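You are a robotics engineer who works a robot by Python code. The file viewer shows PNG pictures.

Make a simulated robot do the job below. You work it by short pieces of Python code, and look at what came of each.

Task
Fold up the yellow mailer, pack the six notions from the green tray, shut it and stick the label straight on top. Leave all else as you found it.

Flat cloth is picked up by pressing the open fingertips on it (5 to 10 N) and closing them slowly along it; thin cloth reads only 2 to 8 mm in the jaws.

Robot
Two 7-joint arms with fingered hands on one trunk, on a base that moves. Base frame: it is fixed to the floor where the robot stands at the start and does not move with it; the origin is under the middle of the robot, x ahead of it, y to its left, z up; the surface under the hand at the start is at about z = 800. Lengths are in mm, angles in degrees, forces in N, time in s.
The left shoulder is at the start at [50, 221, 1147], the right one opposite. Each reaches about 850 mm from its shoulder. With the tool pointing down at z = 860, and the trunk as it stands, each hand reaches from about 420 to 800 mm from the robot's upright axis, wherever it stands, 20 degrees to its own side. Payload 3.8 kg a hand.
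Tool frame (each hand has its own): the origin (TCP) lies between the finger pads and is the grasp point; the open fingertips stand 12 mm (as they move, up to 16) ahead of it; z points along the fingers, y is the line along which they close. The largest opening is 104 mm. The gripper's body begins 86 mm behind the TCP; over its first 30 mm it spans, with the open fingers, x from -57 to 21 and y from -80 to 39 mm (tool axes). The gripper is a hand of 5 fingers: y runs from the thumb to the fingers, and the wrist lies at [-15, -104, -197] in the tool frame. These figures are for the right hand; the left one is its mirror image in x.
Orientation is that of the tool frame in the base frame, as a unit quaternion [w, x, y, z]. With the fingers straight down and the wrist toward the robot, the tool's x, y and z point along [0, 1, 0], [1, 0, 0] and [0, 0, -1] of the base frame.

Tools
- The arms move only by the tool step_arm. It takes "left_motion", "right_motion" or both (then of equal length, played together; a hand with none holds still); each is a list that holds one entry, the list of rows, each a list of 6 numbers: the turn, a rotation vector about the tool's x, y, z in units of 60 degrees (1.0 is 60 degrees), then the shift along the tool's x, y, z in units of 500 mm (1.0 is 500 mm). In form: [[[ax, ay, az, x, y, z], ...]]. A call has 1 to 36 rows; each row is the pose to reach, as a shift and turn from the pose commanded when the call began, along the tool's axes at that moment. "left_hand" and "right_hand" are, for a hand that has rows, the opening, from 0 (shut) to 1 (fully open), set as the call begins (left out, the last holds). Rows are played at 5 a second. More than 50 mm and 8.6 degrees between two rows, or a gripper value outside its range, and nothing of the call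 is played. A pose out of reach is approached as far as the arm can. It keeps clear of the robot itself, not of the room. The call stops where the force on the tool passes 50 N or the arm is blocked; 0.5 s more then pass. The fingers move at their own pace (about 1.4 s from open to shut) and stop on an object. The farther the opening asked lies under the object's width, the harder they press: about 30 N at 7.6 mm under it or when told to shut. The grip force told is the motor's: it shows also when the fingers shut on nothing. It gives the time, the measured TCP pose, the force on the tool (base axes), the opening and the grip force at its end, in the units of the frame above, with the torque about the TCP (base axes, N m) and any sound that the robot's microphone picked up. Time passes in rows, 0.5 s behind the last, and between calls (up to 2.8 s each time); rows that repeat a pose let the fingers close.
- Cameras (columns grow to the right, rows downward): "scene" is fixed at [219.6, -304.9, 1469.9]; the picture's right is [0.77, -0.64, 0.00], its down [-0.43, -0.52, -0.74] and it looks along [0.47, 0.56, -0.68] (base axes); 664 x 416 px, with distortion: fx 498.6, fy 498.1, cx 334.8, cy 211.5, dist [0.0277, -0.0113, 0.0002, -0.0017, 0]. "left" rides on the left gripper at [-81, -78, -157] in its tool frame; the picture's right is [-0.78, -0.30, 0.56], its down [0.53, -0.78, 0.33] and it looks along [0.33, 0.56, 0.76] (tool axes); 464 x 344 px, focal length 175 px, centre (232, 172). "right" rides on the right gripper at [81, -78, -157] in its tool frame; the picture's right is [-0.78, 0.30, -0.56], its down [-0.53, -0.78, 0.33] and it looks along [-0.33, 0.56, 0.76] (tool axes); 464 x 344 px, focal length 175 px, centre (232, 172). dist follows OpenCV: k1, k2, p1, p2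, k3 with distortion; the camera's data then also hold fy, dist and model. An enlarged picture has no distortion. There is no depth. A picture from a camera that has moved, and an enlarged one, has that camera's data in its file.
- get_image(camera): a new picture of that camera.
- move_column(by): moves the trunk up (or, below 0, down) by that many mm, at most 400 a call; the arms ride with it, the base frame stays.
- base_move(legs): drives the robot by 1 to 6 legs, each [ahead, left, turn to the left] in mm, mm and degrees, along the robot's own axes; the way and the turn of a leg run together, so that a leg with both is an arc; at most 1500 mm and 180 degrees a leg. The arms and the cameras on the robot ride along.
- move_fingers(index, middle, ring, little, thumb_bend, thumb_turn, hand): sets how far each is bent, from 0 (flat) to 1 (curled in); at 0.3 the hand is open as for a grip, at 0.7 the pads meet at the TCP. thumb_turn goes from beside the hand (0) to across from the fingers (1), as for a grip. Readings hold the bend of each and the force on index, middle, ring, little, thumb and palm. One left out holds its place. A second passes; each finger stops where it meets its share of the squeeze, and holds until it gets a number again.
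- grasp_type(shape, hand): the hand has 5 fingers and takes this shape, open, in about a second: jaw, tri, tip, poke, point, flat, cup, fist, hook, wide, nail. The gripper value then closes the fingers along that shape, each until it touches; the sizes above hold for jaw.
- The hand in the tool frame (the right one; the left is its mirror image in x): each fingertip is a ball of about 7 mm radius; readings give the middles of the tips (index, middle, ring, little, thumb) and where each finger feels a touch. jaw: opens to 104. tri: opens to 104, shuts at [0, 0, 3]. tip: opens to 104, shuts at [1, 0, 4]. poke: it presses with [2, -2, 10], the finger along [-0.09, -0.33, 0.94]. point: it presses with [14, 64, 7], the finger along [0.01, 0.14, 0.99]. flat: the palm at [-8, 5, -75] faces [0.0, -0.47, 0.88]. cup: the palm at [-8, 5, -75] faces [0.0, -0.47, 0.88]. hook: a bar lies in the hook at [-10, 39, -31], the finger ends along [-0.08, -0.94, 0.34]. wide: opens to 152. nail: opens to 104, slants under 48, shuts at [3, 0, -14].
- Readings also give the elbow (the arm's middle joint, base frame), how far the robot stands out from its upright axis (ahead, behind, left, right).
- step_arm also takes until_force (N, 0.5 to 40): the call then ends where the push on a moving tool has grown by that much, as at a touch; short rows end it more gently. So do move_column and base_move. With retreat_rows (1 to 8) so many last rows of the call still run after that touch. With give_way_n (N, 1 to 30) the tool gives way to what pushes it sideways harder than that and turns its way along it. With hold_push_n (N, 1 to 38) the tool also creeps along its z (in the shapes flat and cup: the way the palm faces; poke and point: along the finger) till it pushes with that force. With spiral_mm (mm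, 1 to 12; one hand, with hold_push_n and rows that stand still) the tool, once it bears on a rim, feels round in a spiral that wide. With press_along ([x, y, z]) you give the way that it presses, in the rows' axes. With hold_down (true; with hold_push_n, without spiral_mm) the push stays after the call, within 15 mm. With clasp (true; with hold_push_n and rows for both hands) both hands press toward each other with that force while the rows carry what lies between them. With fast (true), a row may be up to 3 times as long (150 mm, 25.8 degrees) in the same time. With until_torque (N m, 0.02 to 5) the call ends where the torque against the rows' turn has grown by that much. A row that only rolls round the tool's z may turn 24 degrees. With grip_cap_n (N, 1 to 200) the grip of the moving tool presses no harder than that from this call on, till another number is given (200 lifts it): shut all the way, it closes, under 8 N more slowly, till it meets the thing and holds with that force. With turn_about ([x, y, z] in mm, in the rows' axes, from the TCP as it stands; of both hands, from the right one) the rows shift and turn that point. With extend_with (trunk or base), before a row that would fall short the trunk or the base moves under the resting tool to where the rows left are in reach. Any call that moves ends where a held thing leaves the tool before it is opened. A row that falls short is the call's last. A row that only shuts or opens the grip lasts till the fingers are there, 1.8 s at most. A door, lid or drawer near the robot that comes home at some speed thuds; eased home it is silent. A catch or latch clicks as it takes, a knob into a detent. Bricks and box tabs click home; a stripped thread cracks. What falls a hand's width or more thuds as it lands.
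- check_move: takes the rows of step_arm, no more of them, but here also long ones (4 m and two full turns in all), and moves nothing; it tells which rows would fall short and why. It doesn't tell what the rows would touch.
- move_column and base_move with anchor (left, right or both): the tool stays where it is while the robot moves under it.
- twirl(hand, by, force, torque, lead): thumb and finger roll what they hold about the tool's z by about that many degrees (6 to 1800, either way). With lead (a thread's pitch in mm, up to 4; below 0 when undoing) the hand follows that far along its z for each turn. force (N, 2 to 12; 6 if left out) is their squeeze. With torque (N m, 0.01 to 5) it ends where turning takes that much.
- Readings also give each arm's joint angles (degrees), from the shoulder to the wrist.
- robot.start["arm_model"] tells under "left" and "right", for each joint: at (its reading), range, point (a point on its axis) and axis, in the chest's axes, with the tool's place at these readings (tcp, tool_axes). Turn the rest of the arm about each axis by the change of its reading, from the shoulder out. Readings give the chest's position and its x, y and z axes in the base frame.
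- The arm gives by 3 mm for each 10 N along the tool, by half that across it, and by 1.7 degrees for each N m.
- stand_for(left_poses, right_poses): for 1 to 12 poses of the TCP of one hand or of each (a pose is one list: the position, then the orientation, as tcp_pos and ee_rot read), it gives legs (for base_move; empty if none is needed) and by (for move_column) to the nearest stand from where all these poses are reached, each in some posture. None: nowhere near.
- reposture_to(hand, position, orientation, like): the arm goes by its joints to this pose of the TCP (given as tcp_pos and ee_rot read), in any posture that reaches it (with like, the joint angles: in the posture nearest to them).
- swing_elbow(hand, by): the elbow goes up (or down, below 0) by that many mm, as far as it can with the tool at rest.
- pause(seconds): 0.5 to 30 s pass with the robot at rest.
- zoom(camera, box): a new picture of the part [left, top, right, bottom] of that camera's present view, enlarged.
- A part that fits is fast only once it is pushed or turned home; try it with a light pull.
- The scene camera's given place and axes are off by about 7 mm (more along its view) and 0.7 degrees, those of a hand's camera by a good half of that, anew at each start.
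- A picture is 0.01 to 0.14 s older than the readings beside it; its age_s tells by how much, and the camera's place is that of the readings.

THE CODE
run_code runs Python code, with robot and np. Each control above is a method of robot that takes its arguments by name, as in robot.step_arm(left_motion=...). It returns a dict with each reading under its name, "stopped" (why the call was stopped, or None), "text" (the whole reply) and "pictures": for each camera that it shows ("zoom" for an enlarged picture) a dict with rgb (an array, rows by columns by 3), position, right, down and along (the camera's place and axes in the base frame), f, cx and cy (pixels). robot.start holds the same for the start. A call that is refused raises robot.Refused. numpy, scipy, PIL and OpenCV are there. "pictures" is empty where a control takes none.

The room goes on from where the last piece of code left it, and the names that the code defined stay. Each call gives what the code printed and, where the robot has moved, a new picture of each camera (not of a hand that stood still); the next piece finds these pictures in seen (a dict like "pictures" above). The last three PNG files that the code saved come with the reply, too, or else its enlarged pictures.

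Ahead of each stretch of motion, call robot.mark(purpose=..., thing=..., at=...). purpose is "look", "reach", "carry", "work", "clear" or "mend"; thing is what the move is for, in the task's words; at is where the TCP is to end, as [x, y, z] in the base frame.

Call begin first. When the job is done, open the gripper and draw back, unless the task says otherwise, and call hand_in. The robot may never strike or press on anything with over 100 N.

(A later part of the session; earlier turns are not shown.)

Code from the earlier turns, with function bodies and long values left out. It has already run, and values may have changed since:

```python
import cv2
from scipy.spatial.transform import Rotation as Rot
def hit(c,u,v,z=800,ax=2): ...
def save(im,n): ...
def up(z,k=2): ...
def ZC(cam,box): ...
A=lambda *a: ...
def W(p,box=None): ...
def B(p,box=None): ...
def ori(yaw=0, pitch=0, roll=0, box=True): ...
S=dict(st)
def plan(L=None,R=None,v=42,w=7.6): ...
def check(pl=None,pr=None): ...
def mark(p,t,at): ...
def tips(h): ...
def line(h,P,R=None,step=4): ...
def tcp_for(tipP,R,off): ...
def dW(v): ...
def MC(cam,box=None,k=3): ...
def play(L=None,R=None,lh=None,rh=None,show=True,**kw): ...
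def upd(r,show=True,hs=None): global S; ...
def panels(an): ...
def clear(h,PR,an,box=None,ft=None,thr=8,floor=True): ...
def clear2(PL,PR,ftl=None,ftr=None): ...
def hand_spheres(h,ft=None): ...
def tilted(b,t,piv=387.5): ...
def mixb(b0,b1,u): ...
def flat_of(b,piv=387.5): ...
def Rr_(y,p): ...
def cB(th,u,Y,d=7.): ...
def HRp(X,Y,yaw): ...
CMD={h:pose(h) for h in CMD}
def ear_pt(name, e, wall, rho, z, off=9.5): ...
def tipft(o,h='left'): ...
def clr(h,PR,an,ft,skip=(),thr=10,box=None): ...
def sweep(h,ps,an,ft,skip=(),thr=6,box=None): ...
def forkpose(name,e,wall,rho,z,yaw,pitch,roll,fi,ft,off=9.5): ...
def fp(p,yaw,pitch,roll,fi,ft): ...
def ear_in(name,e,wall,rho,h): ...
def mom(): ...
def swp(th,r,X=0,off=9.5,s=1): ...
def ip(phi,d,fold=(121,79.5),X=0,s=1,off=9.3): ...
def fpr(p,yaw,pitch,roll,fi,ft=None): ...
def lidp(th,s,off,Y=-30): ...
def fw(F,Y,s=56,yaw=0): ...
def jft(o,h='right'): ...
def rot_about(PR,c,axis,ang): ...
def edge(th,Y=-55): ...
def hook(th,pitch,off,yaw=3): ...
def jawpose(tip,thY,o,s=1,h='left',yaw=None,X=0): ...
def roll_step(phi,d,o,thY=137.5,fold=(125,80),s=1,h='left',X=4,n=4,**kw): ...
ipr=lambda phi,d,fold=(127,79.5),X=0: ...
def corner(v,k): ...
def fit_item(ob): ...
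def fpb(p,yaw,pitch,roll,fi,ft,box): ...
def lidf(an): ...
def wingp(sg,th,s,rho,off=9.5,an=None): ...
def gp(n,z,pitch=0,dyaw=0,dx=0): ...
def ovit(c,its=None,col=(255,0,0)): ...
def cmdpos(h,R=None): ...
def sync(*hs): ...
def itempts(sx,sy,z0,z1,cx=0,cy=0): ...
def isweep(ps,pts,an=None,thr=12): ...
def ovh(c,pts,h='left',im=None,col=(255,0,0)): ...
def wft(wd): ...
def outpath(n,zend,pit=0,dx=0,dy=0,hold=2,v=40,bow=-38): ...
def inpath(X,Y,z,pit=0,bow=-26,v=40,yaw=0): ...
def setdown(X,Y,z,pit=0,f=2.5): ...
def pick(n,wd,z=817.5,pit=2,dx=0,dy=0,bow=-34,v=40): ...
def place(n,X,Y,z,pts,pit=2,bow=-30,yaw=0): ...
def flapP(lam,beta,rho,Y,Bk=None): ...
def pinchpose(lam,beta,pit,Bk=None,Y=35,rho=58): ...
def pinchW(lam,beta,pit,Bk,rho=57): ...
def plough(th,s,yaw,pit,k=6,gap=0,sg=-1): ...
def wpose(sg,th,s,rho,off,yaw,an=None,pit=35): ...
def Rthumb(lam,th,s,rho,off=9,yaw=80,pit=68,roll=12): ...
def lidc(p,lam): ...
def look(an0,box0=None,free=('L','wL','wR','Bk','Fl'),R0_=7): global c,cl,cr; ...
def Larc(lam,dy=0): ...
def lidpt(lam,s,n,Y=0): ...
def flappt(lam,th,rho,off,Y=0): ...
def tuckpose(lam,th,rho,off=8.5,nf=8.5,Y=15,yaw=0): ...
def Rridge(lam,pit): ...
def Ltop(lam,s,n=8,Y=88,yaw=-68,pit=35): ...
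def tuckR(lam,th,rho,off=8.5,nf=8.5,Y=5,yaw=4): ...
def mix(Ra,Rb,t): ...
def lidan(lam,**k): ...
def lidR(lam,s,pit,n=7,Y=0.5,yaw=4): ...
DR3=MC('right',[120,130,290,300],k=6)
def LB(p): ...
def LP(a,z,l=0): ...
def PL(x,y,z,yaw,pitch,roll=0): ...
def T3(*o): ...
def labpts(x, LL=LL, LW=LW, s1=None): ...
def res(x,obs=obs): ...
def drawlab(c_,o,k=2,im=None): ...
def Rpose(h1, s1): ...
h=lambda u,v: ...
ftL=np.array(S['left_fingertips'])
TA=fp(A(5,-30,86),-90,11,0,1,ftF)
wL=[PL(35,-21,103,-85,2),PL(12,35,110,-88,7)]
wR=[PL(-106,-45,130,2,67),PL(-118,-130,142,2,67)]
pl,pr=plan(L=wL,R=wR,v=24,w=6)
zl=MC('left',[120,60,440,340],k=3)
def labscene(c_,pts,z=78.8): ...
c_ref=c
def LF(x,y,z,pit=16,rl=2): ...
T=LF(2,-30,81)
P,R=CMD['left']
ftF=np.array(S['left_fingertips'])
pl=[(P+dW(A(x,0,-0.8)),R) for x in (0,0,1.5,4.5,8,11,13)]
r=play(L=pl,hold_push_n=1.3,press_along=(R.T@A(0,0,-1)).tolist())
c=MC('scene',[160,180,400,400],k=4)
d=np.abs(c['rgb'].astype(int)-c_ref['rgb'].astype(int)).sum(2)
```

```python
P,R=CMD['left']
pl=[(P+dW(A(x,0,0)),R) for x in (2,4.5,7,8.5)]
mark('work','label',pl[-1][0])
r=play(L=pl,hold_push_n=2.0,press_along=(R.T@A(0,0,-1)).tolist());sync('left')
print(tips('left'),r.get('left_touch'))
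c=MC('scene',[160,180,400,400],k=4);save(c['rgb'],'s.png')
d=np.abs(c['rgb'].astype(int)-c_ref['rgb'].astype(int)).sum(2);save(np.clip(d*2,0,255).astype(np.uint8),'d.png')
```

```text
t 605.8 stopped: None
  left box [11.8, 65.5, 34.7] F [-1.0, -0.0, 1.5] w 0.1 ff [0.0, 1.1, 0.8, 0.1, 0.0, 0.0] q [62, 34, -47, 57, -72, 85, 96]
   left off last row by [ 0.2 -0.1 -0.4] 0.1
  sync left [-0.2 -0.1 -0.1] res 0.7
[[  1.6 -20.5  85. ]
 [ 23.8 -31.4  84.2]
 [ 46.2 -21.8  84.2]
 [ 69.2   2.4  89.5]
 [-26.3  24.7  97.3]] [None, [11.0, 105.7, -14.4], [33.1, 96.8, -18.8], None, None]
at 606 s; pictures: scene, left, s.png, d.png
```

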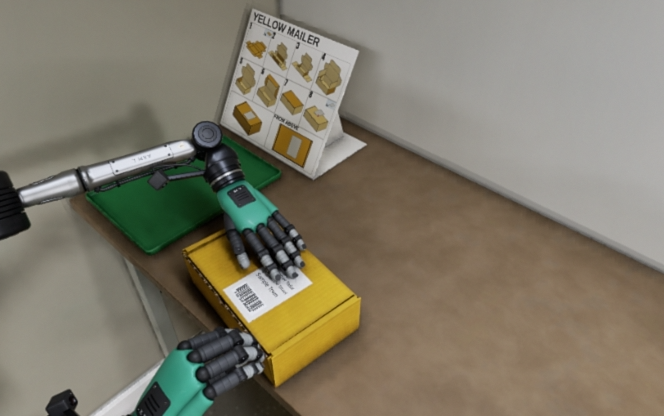

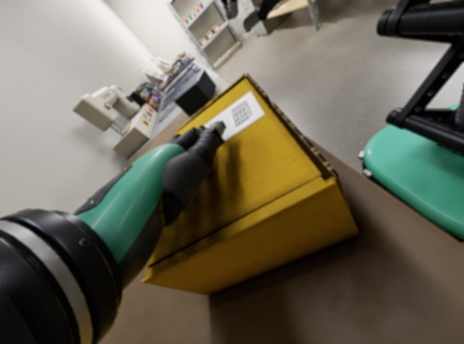

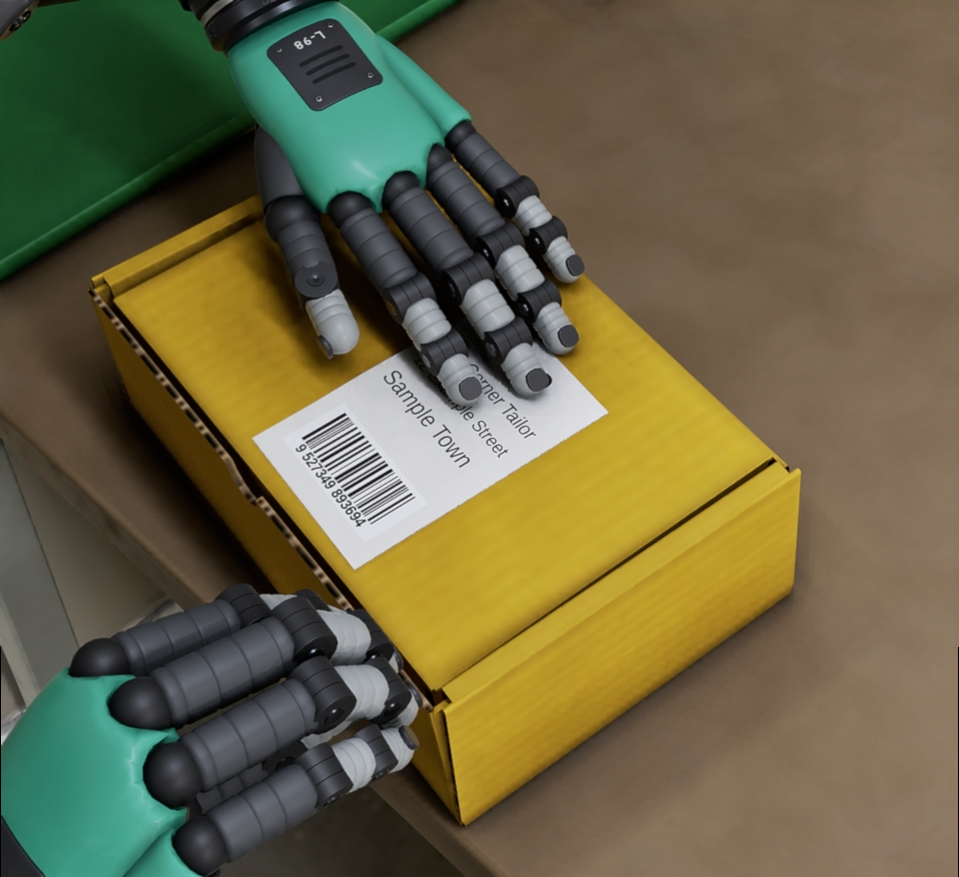

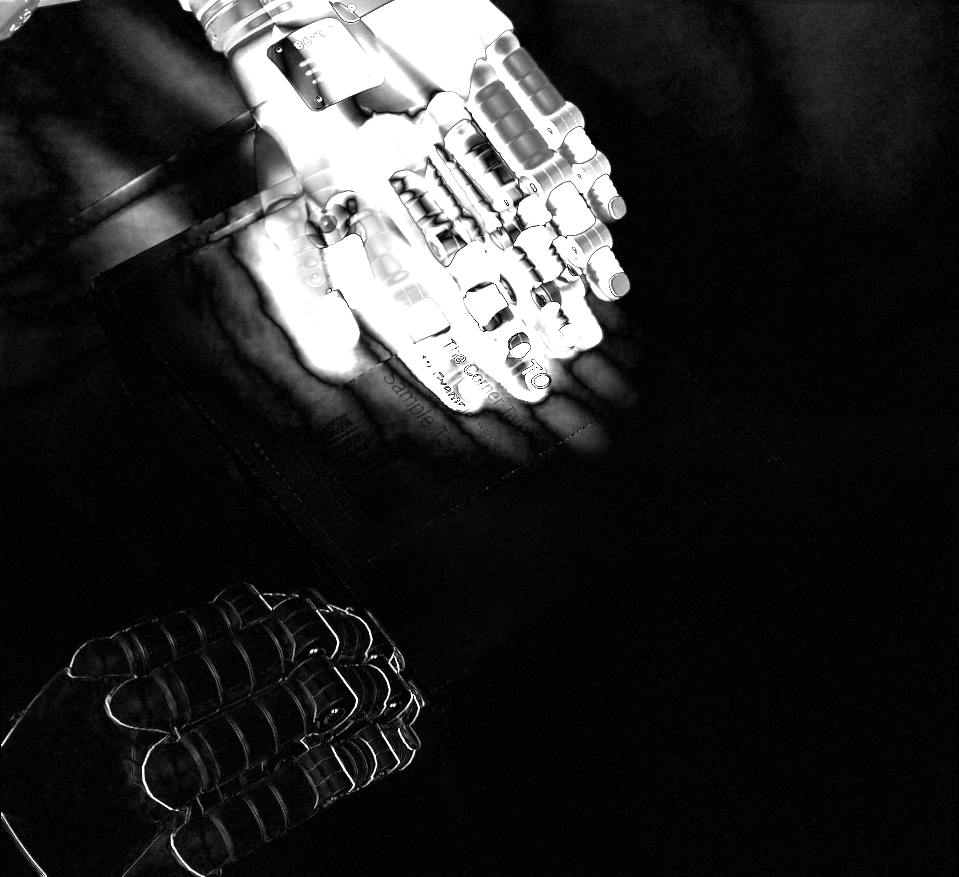

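```python
P,R=CMD['left']
mark('work','label',P-A(0,0,8))
r=play(L=[(P,R)]*5,hold_push_n=13);sync('left')
print(tips('left'),r.get('left_touch'))
c=MC('scene',[160,180,400,400],k=4);save(c['rgb'],'s.png')
```

```text
t 607.3 stopped: None
  left box [11.1, 66.0, 29.3] F [-0.3, -2.1, 10.3] w 0.1 ff [1.3, 5.8, 2.9, 0.1, 0.0, 0.0] q [61, 34, -47, 56, -71, 85, 94]
   left off last row by [-0.7  0.6 -7.7] 0.3
  sync left [ 0.4  1.3 -3.4] res 0.7
[[  0.2 -17.9  83.8]
 [ 23.5 -30.5  82.6]
 [ 46.  -20.6  83.2]
 [ 67.9   4.3  86.1]
 [-27.5  26.8  92.6]] [[-11.5, 95.3, -20.1], [10.6, 106.4, -18.4], [32.7, 98.0, -21.1], None, None]
at 607 s; pictures: scene, left, s.png
```

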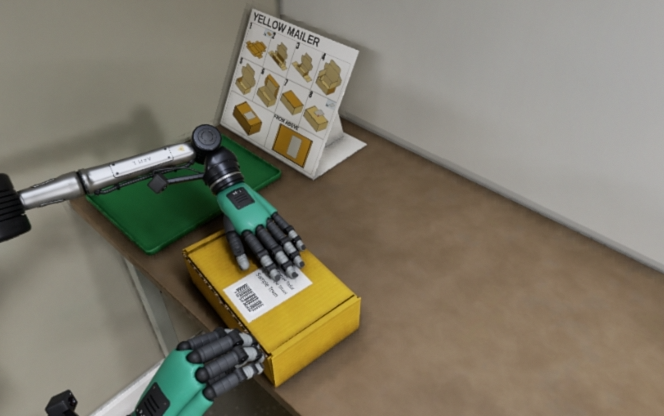

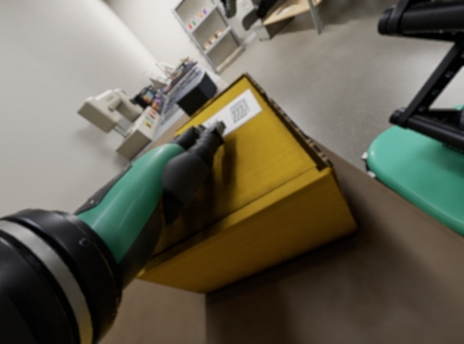

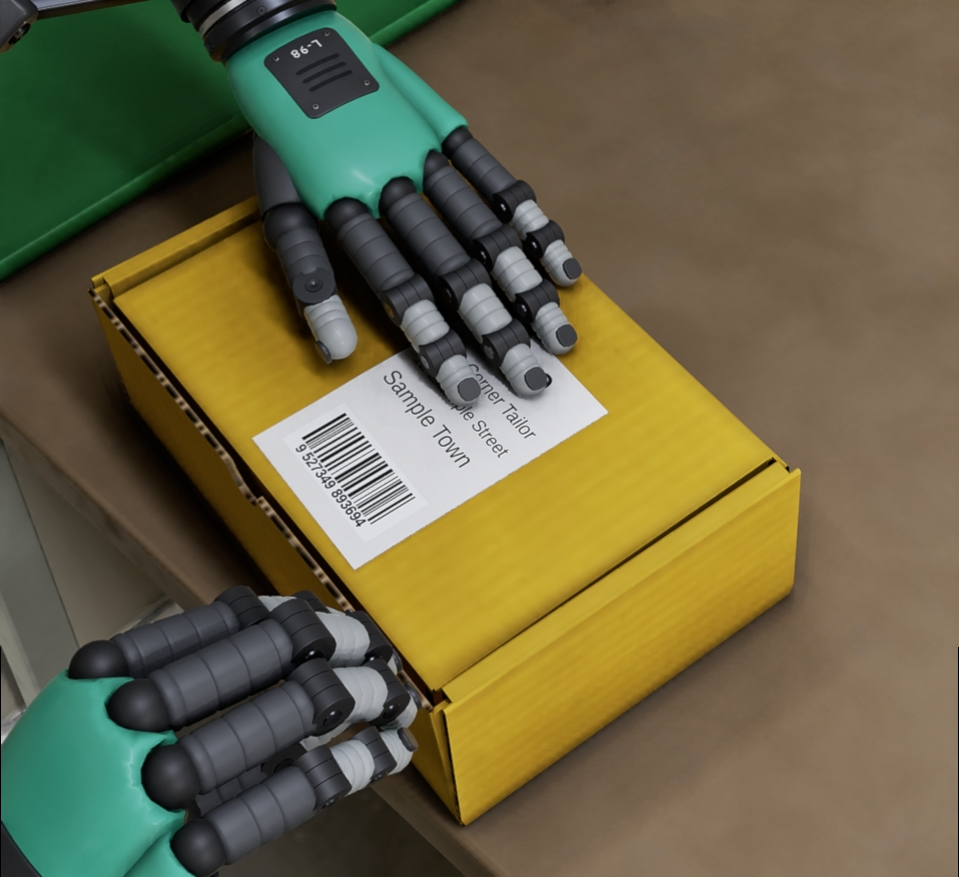

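```python
P,R=CMD['left'];P3=P.copy();print(np.round(B(P),1))
off=[(0,0,9),(-3,0,15),(-14,0,18),(-28,0,18),(-37,0,15),(-39.5,0,9),(-39.5,0,3),(-39.5,0,-1.5),(-39.5,0,-2.5),(-39.5,0,-2.5)]
pl=[(P3+dW(a),R) for a in off];print(check(pl=pl))
mark('work','label',pl[-1][0])
r=play(L=pl);sync('left')
print(tips('left'),r.get('left_touch'))
c=MC('scene',[160,180,400,400],k=4);save(c['rgb'],'s.png')
```

```text
[11.5 67.2 23. ]
every row is in reach
t 609.8 stopped: None
  left box [-26.0, 68.6, 26.6] F [0.7, 2.2, 11.7] w 0.1 ff [1.7, 6.7, 2.1, 0.7, 0.0, 0.1] q [54, 42, -45, 70, -69, 81, 98]
   left off last row by [1.9 0.5 2.6] 0.4
  sync left [-2.1 -0.1 -2.3] res 1.3
[[-35.9 -15.1  81.8]
 [-13.6 -28.3  80.6]
 [  8.7 -17.8  82.4]
 [ 30.9   8.4  83.4]
 [-64.2  29.4  90.2]] [[-11.0, 95.8, -21.0], [9.3, 106.9, -18.4], [33.0, 98.5, -21.2], [55.2, 74.2, -31.1], None]
at 610 s; pictures: scene, left, s.png
```

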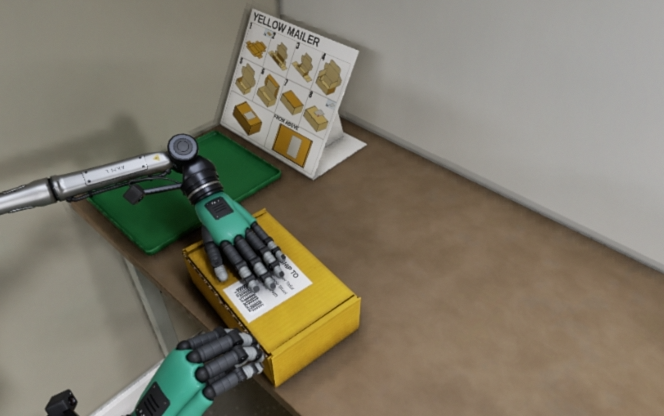

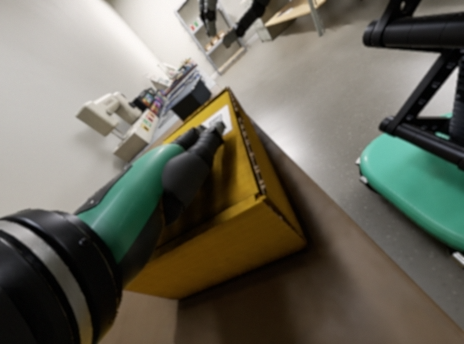

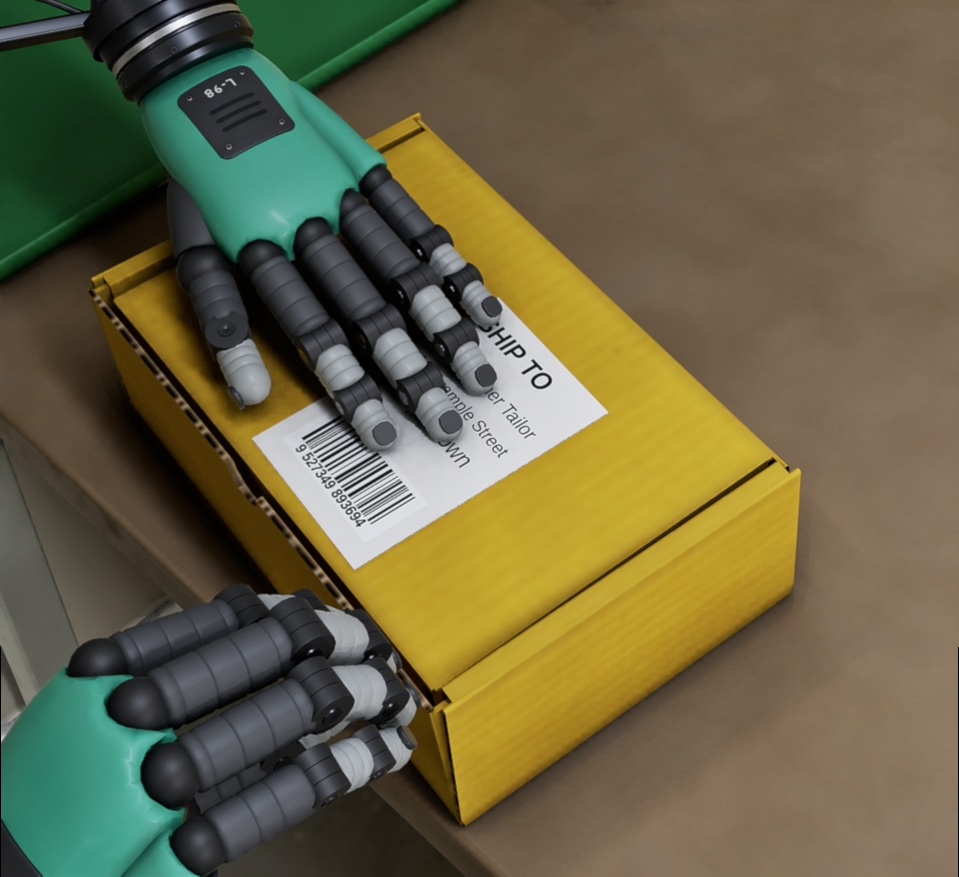

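```python
P,R=CMD['left'];print(np.round(B(P),1))
off=[(0,0,10),(-3,0,17),(-13,0,20),(-25,0,20),(-32,0,16),(-34,0,10),(-34,0,4),(-34,0,-0.5),(-34,0,-1.5),(-34,0,-1.5)]
pl=[(P+dW(a),R) for a in off];print(check(pl=pl))
mark('work','label',pl[-1][0])
r=play(L=pl);sync('left')
print(tips('left'),r.get('left_touch'))
c=MC('scene',[160,180,400,400],k=4);save(c['rgb'],'s.png')
```

```text
[-28.3  67.5  20.9]
every row is in reach
t 612.3 stopped: None
  left box [-60.6, 67.6, 25.8] F [0.9, 4.1, 9.4] w 0.1 ff [1.1, 6.9, 0.3, 1.5, 0.0, 0.0] q [48, 48, -44, 81, -67, 78, 100]
   left off last row by [ 1.5 -1.   3.6] 0.1
  sync left [-1.3  1.2 -3.4] res 0.9
[[-70.5 -16.2  80.8]
 [-47.9 -28.4  80.9]
 [-25.1 -19.6  83.2]
 [ -3.3   7.6  82.8]
 [-98.7  28.2  89.3]] [[-11.6, 95.7, -21.4], [11.0, 107.6, -18.5], [33.1, 98.8, -21.5], [54.8, 74.0, -32.2], None]
at 612 s; pictures: scene, left, s.png
```

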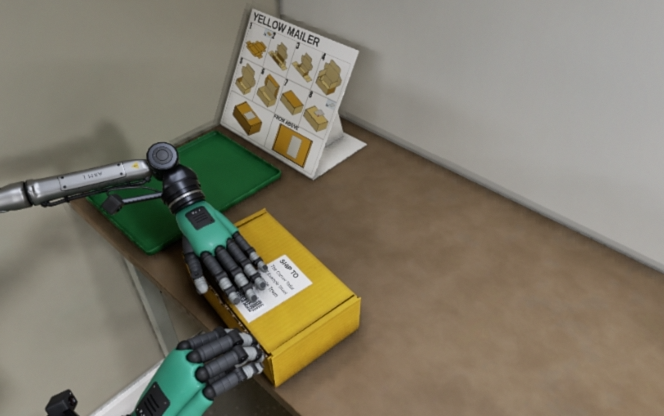

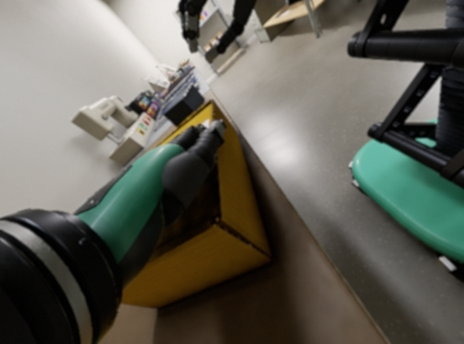

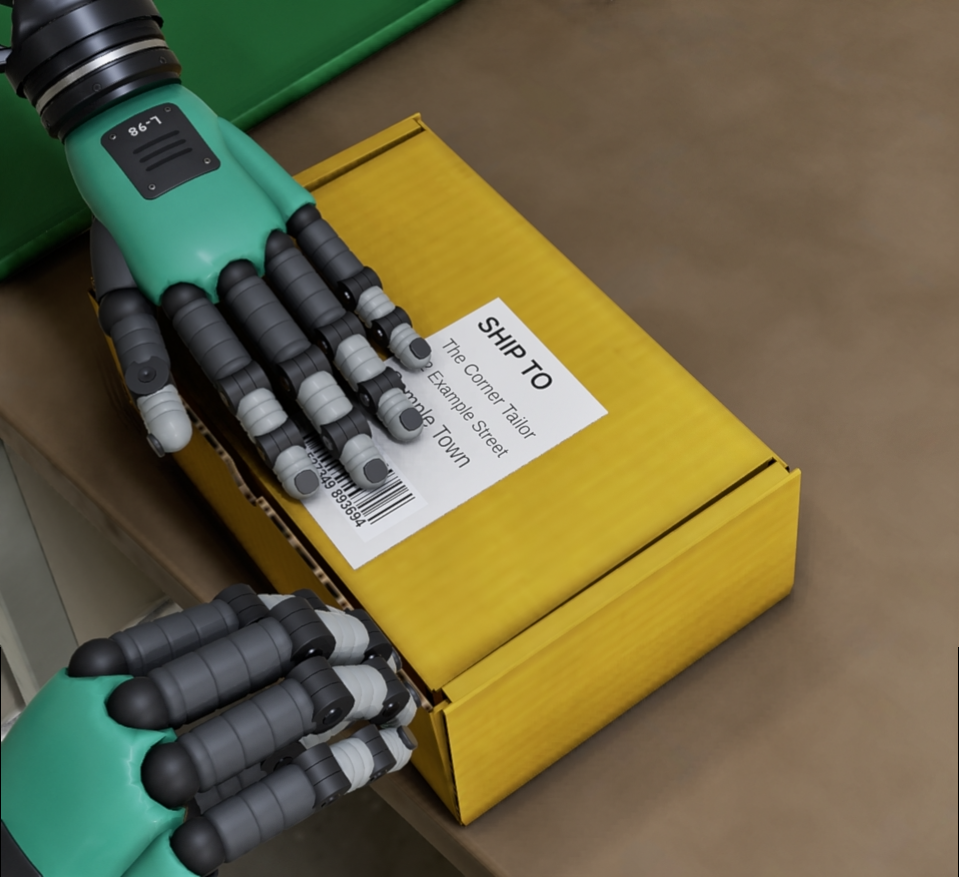

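```python
P,R=CMD['left']
wL=[(P+dW(A(0,1,25)),R),(P+dW(A(2,35,75)),R),PL(-55,185,150,-84,22)]
wR=[PL(-135,-195,140,0,70)]
pl,pr=plan(L=wL,R=wR,v=28,w=6);print(len(pl),check(pl,pr))
d=[round(np.linalg.norm(P+R@A(-15,-104,-197)-A(-2,-207,1147))) for P,R in pr];d2=[round(np.linalg.norm(P+R@A(15,-104,-197)-A(-20,236,1150))) for P,R in pl];print(d,d2)
t=check(pl,pr)
assert min(d)>300 and min(d2)>300 and 'short' not in t
mark('clear','yellow mailer',pl[-1][0])
r=play(L=pl,R=pr,rh=1.0);sync()
c=MC('scene',[160,180,400,400],k=4);save(c['rgb'],'s.png')
cl=MC('left',[120,40,440,320],k=3);save(cl['rgb'],'l.png')
cr=MC('right',[0,80,360,344],k=3);save(cr['rgb'],'r.png')
```

```text
8 every row is in reach
[331, 327, 323, 319, 314, 311, 307, 305] [502, 498, 499, 502, 506, 511, 518, 526]
t 614.4 stopped: None
  left box [-51.8, 183.7, 150.4] F [0.6, 0.7, 1.5] w 96.0 ff [0.1, 0.1, 0.0, 0.0, 0.0, 0.0] q [56, 58, -36, 74, -57, 91, 102]
  right box [-135.9, -195.7, 139.9] F [0.7, -0.1, -0.8] w 101.7 ff [0.0, 0.0, 0.1, 0.0, 0.0, 0.0] q [10, 40, -67, 133, -89, -77, 88]
   left off last row by [ 3.1 -1.5 -0.1] 0.8
  sync left [-0.9  0.9  0.9] res 1.1
  sync right [ 0.  -0.2  0. ] res 0.6
at 614 s; pictures: scene, right, left, s.png, l.png, r.png
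```

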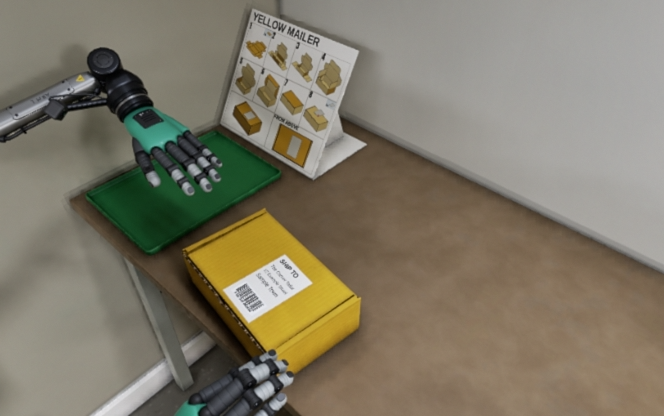

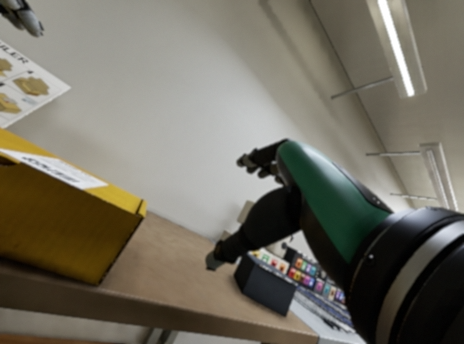

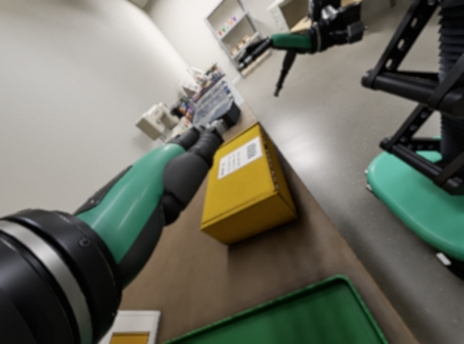

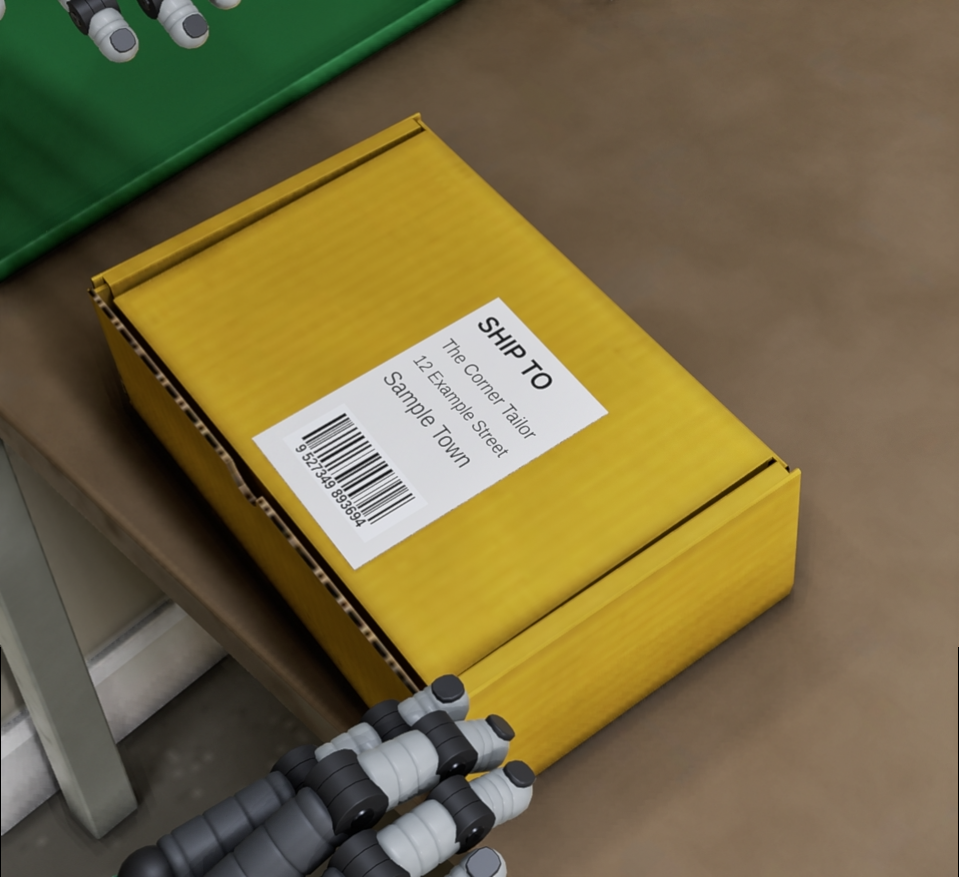

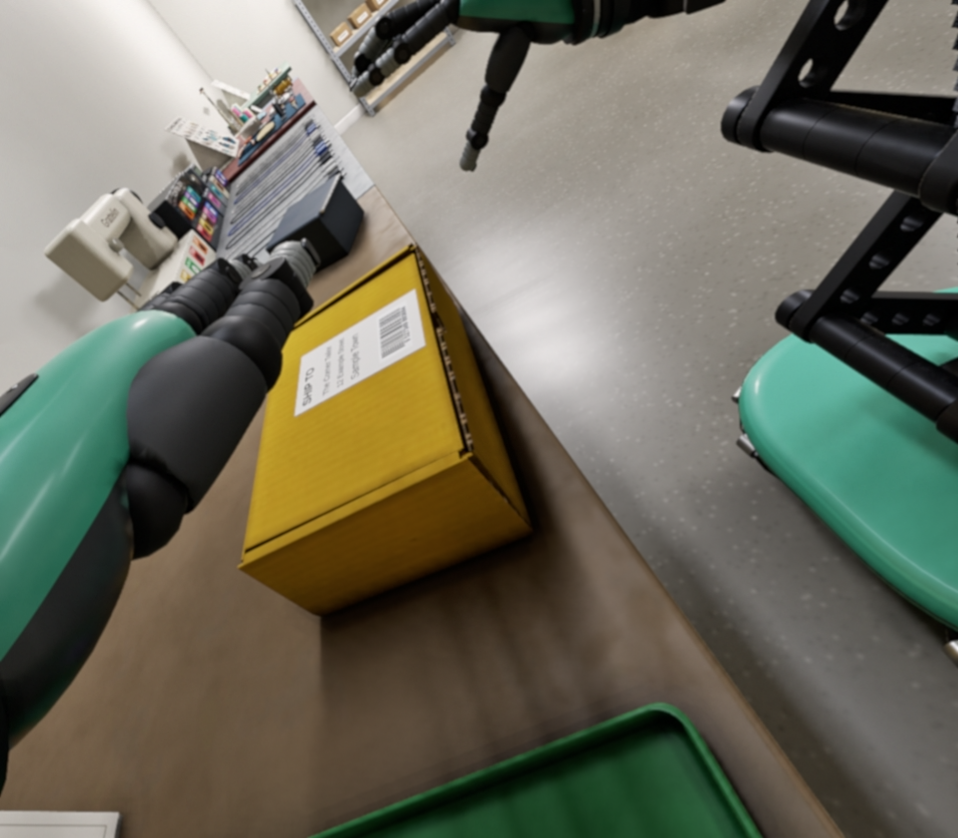

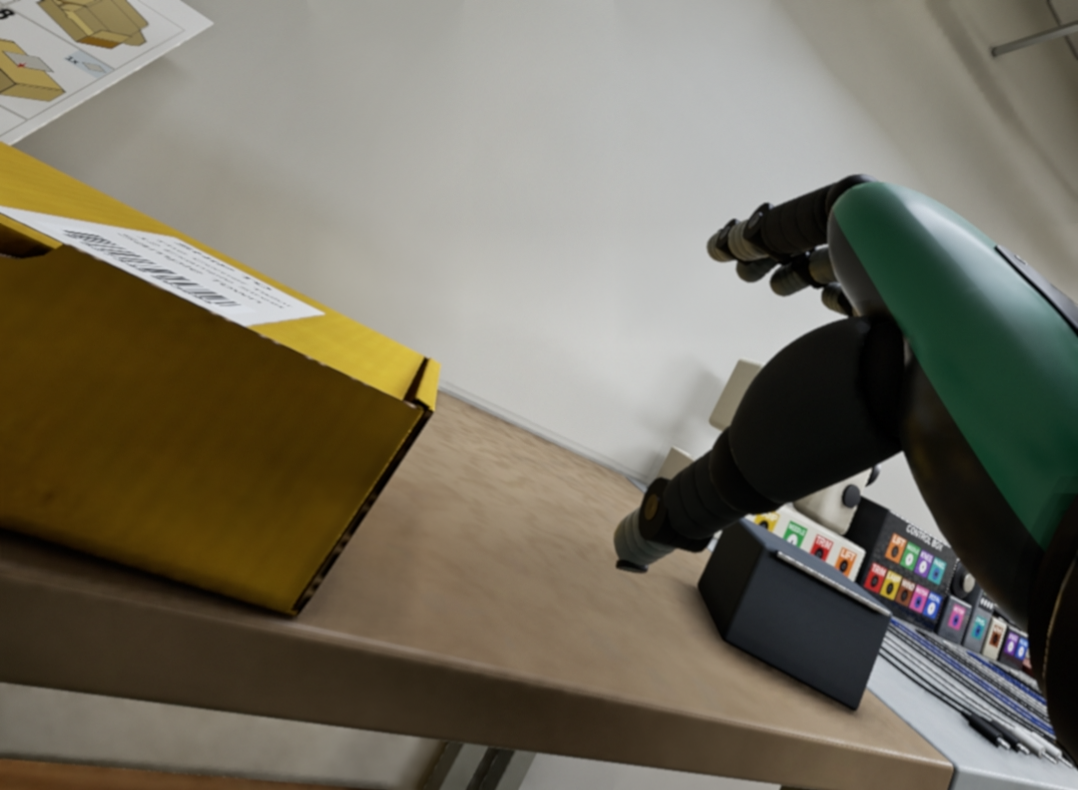

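```python
Lb=np.array(labscene(c,((252,438),(355,569),(607,411),(499,297)),z=78));print('label',Lb.tolist())
Ld=np.array(labscene(c,((113,300),(437,688),(776,458),(425,127)),z=78));print('lid',Ld.tolist())
ang=lambda Q:np.mean([np.degrees(np.arctan2(*(Q[3]-Q[0])[::-1])),np.degrees(np.arctan2(*(Q[2]-Q[1])[::-1])),np.degrees(np.arctan2(*(Q[0]-Q[1])[::-1]))-90,np.degrees(np.arctan2(*(Q[3]-Q[2])[::-1]))-90])
print('angle label',round(ang(Lb),2),'lid',round(ang(Ld),2),'centre offset',np.round(Lb.mean(0)-Ld.mean(0),1))
print('dispenser bottom corners now',np.round(hit(cr,727,641),1),np.round(hit(cr,857,709),1),'before',np.round(hit(DR3,25,785),1),np.round(hit(DR3,503,980),1))
s0=robot.start['pictures']['scene']['rgb'];s1=robot.get_image(camera='scene')['pictures']['scene']['rgb']
save(cv2.resize(np.vstack([s0,s1]),None,fx=1.5,fy=1.5),'a.png')
z=ZC('scene',[262,112,334,182]);save(up(z,2),'b.png')
z=ZC('right',[0,130,160,250]);save(up(z,2),'c.png')
```

```text
label [[-72.2, 15.9], [-73.7, -59.8], [41.2, -59.3], [43.2, 16.1]]
lid [[-80.1, 114.2], [-78.1, -119.0], [77.0, -118.0], [77.1, 121.3]]
angle label -0.58 lid 0.86 centre offset [-14.4 -21.4]
dispenser bottom corners now [ 517.6 -267.1  800. ] [ 481.8 -378.7  800. ] before [ 511.7 -258.2  800. ] [ 474.6 -369.8  800. ]
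at 614 s; pictures: a.png, b.png, c.png
```

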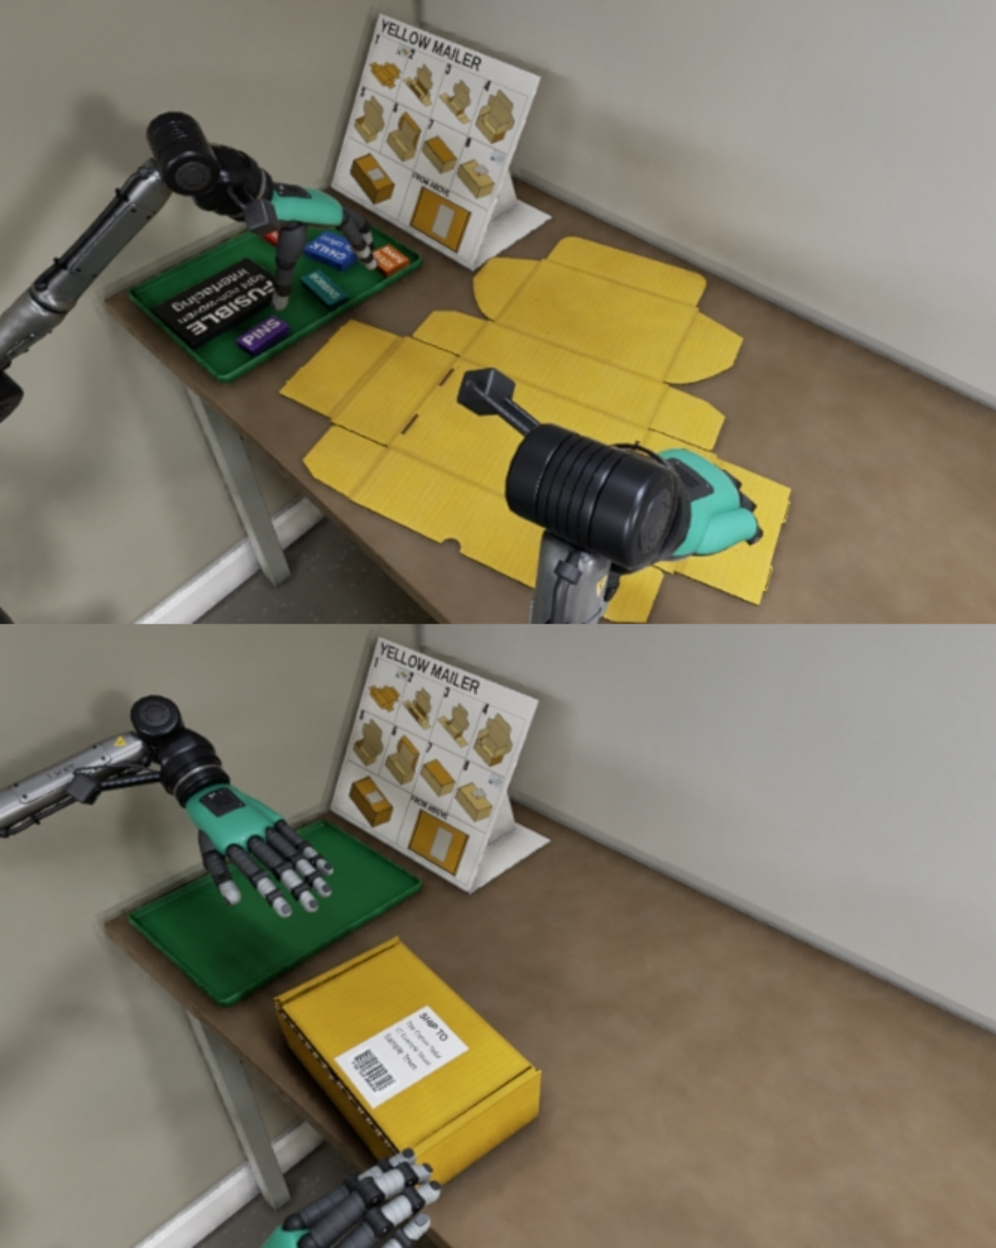

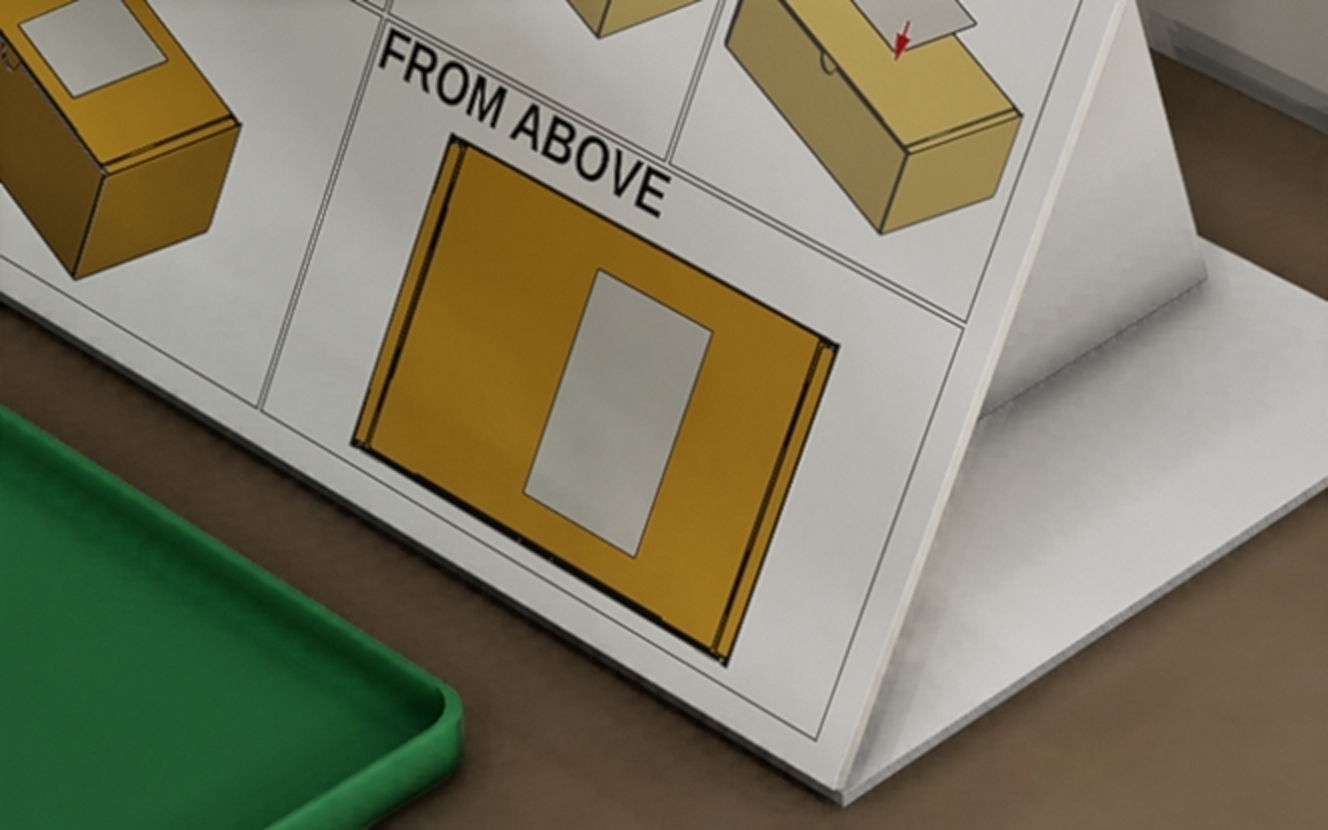

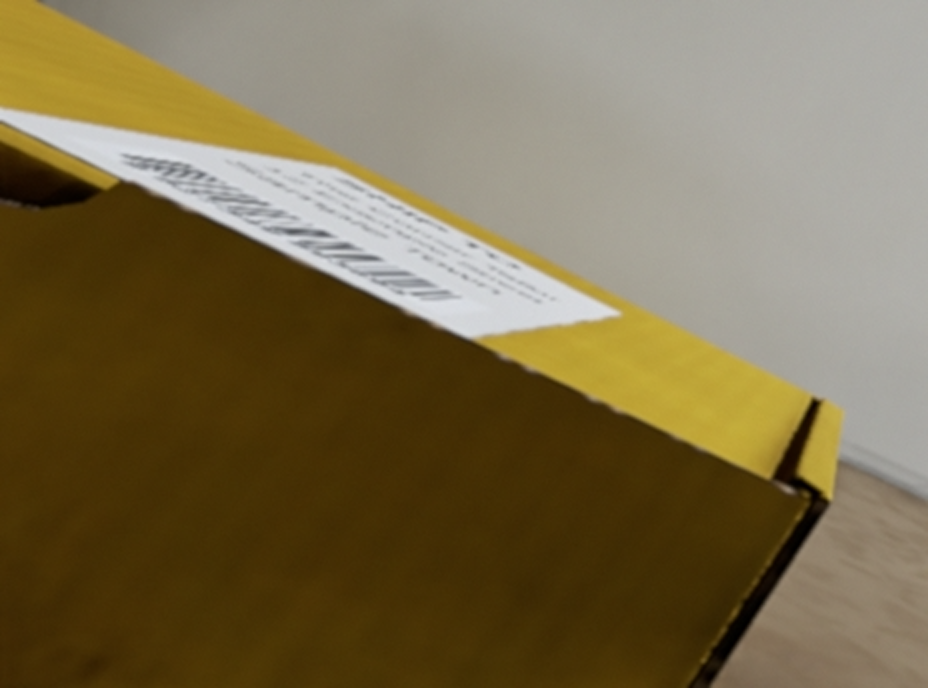

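Request:
hand_in()

```text
Handed in.
```

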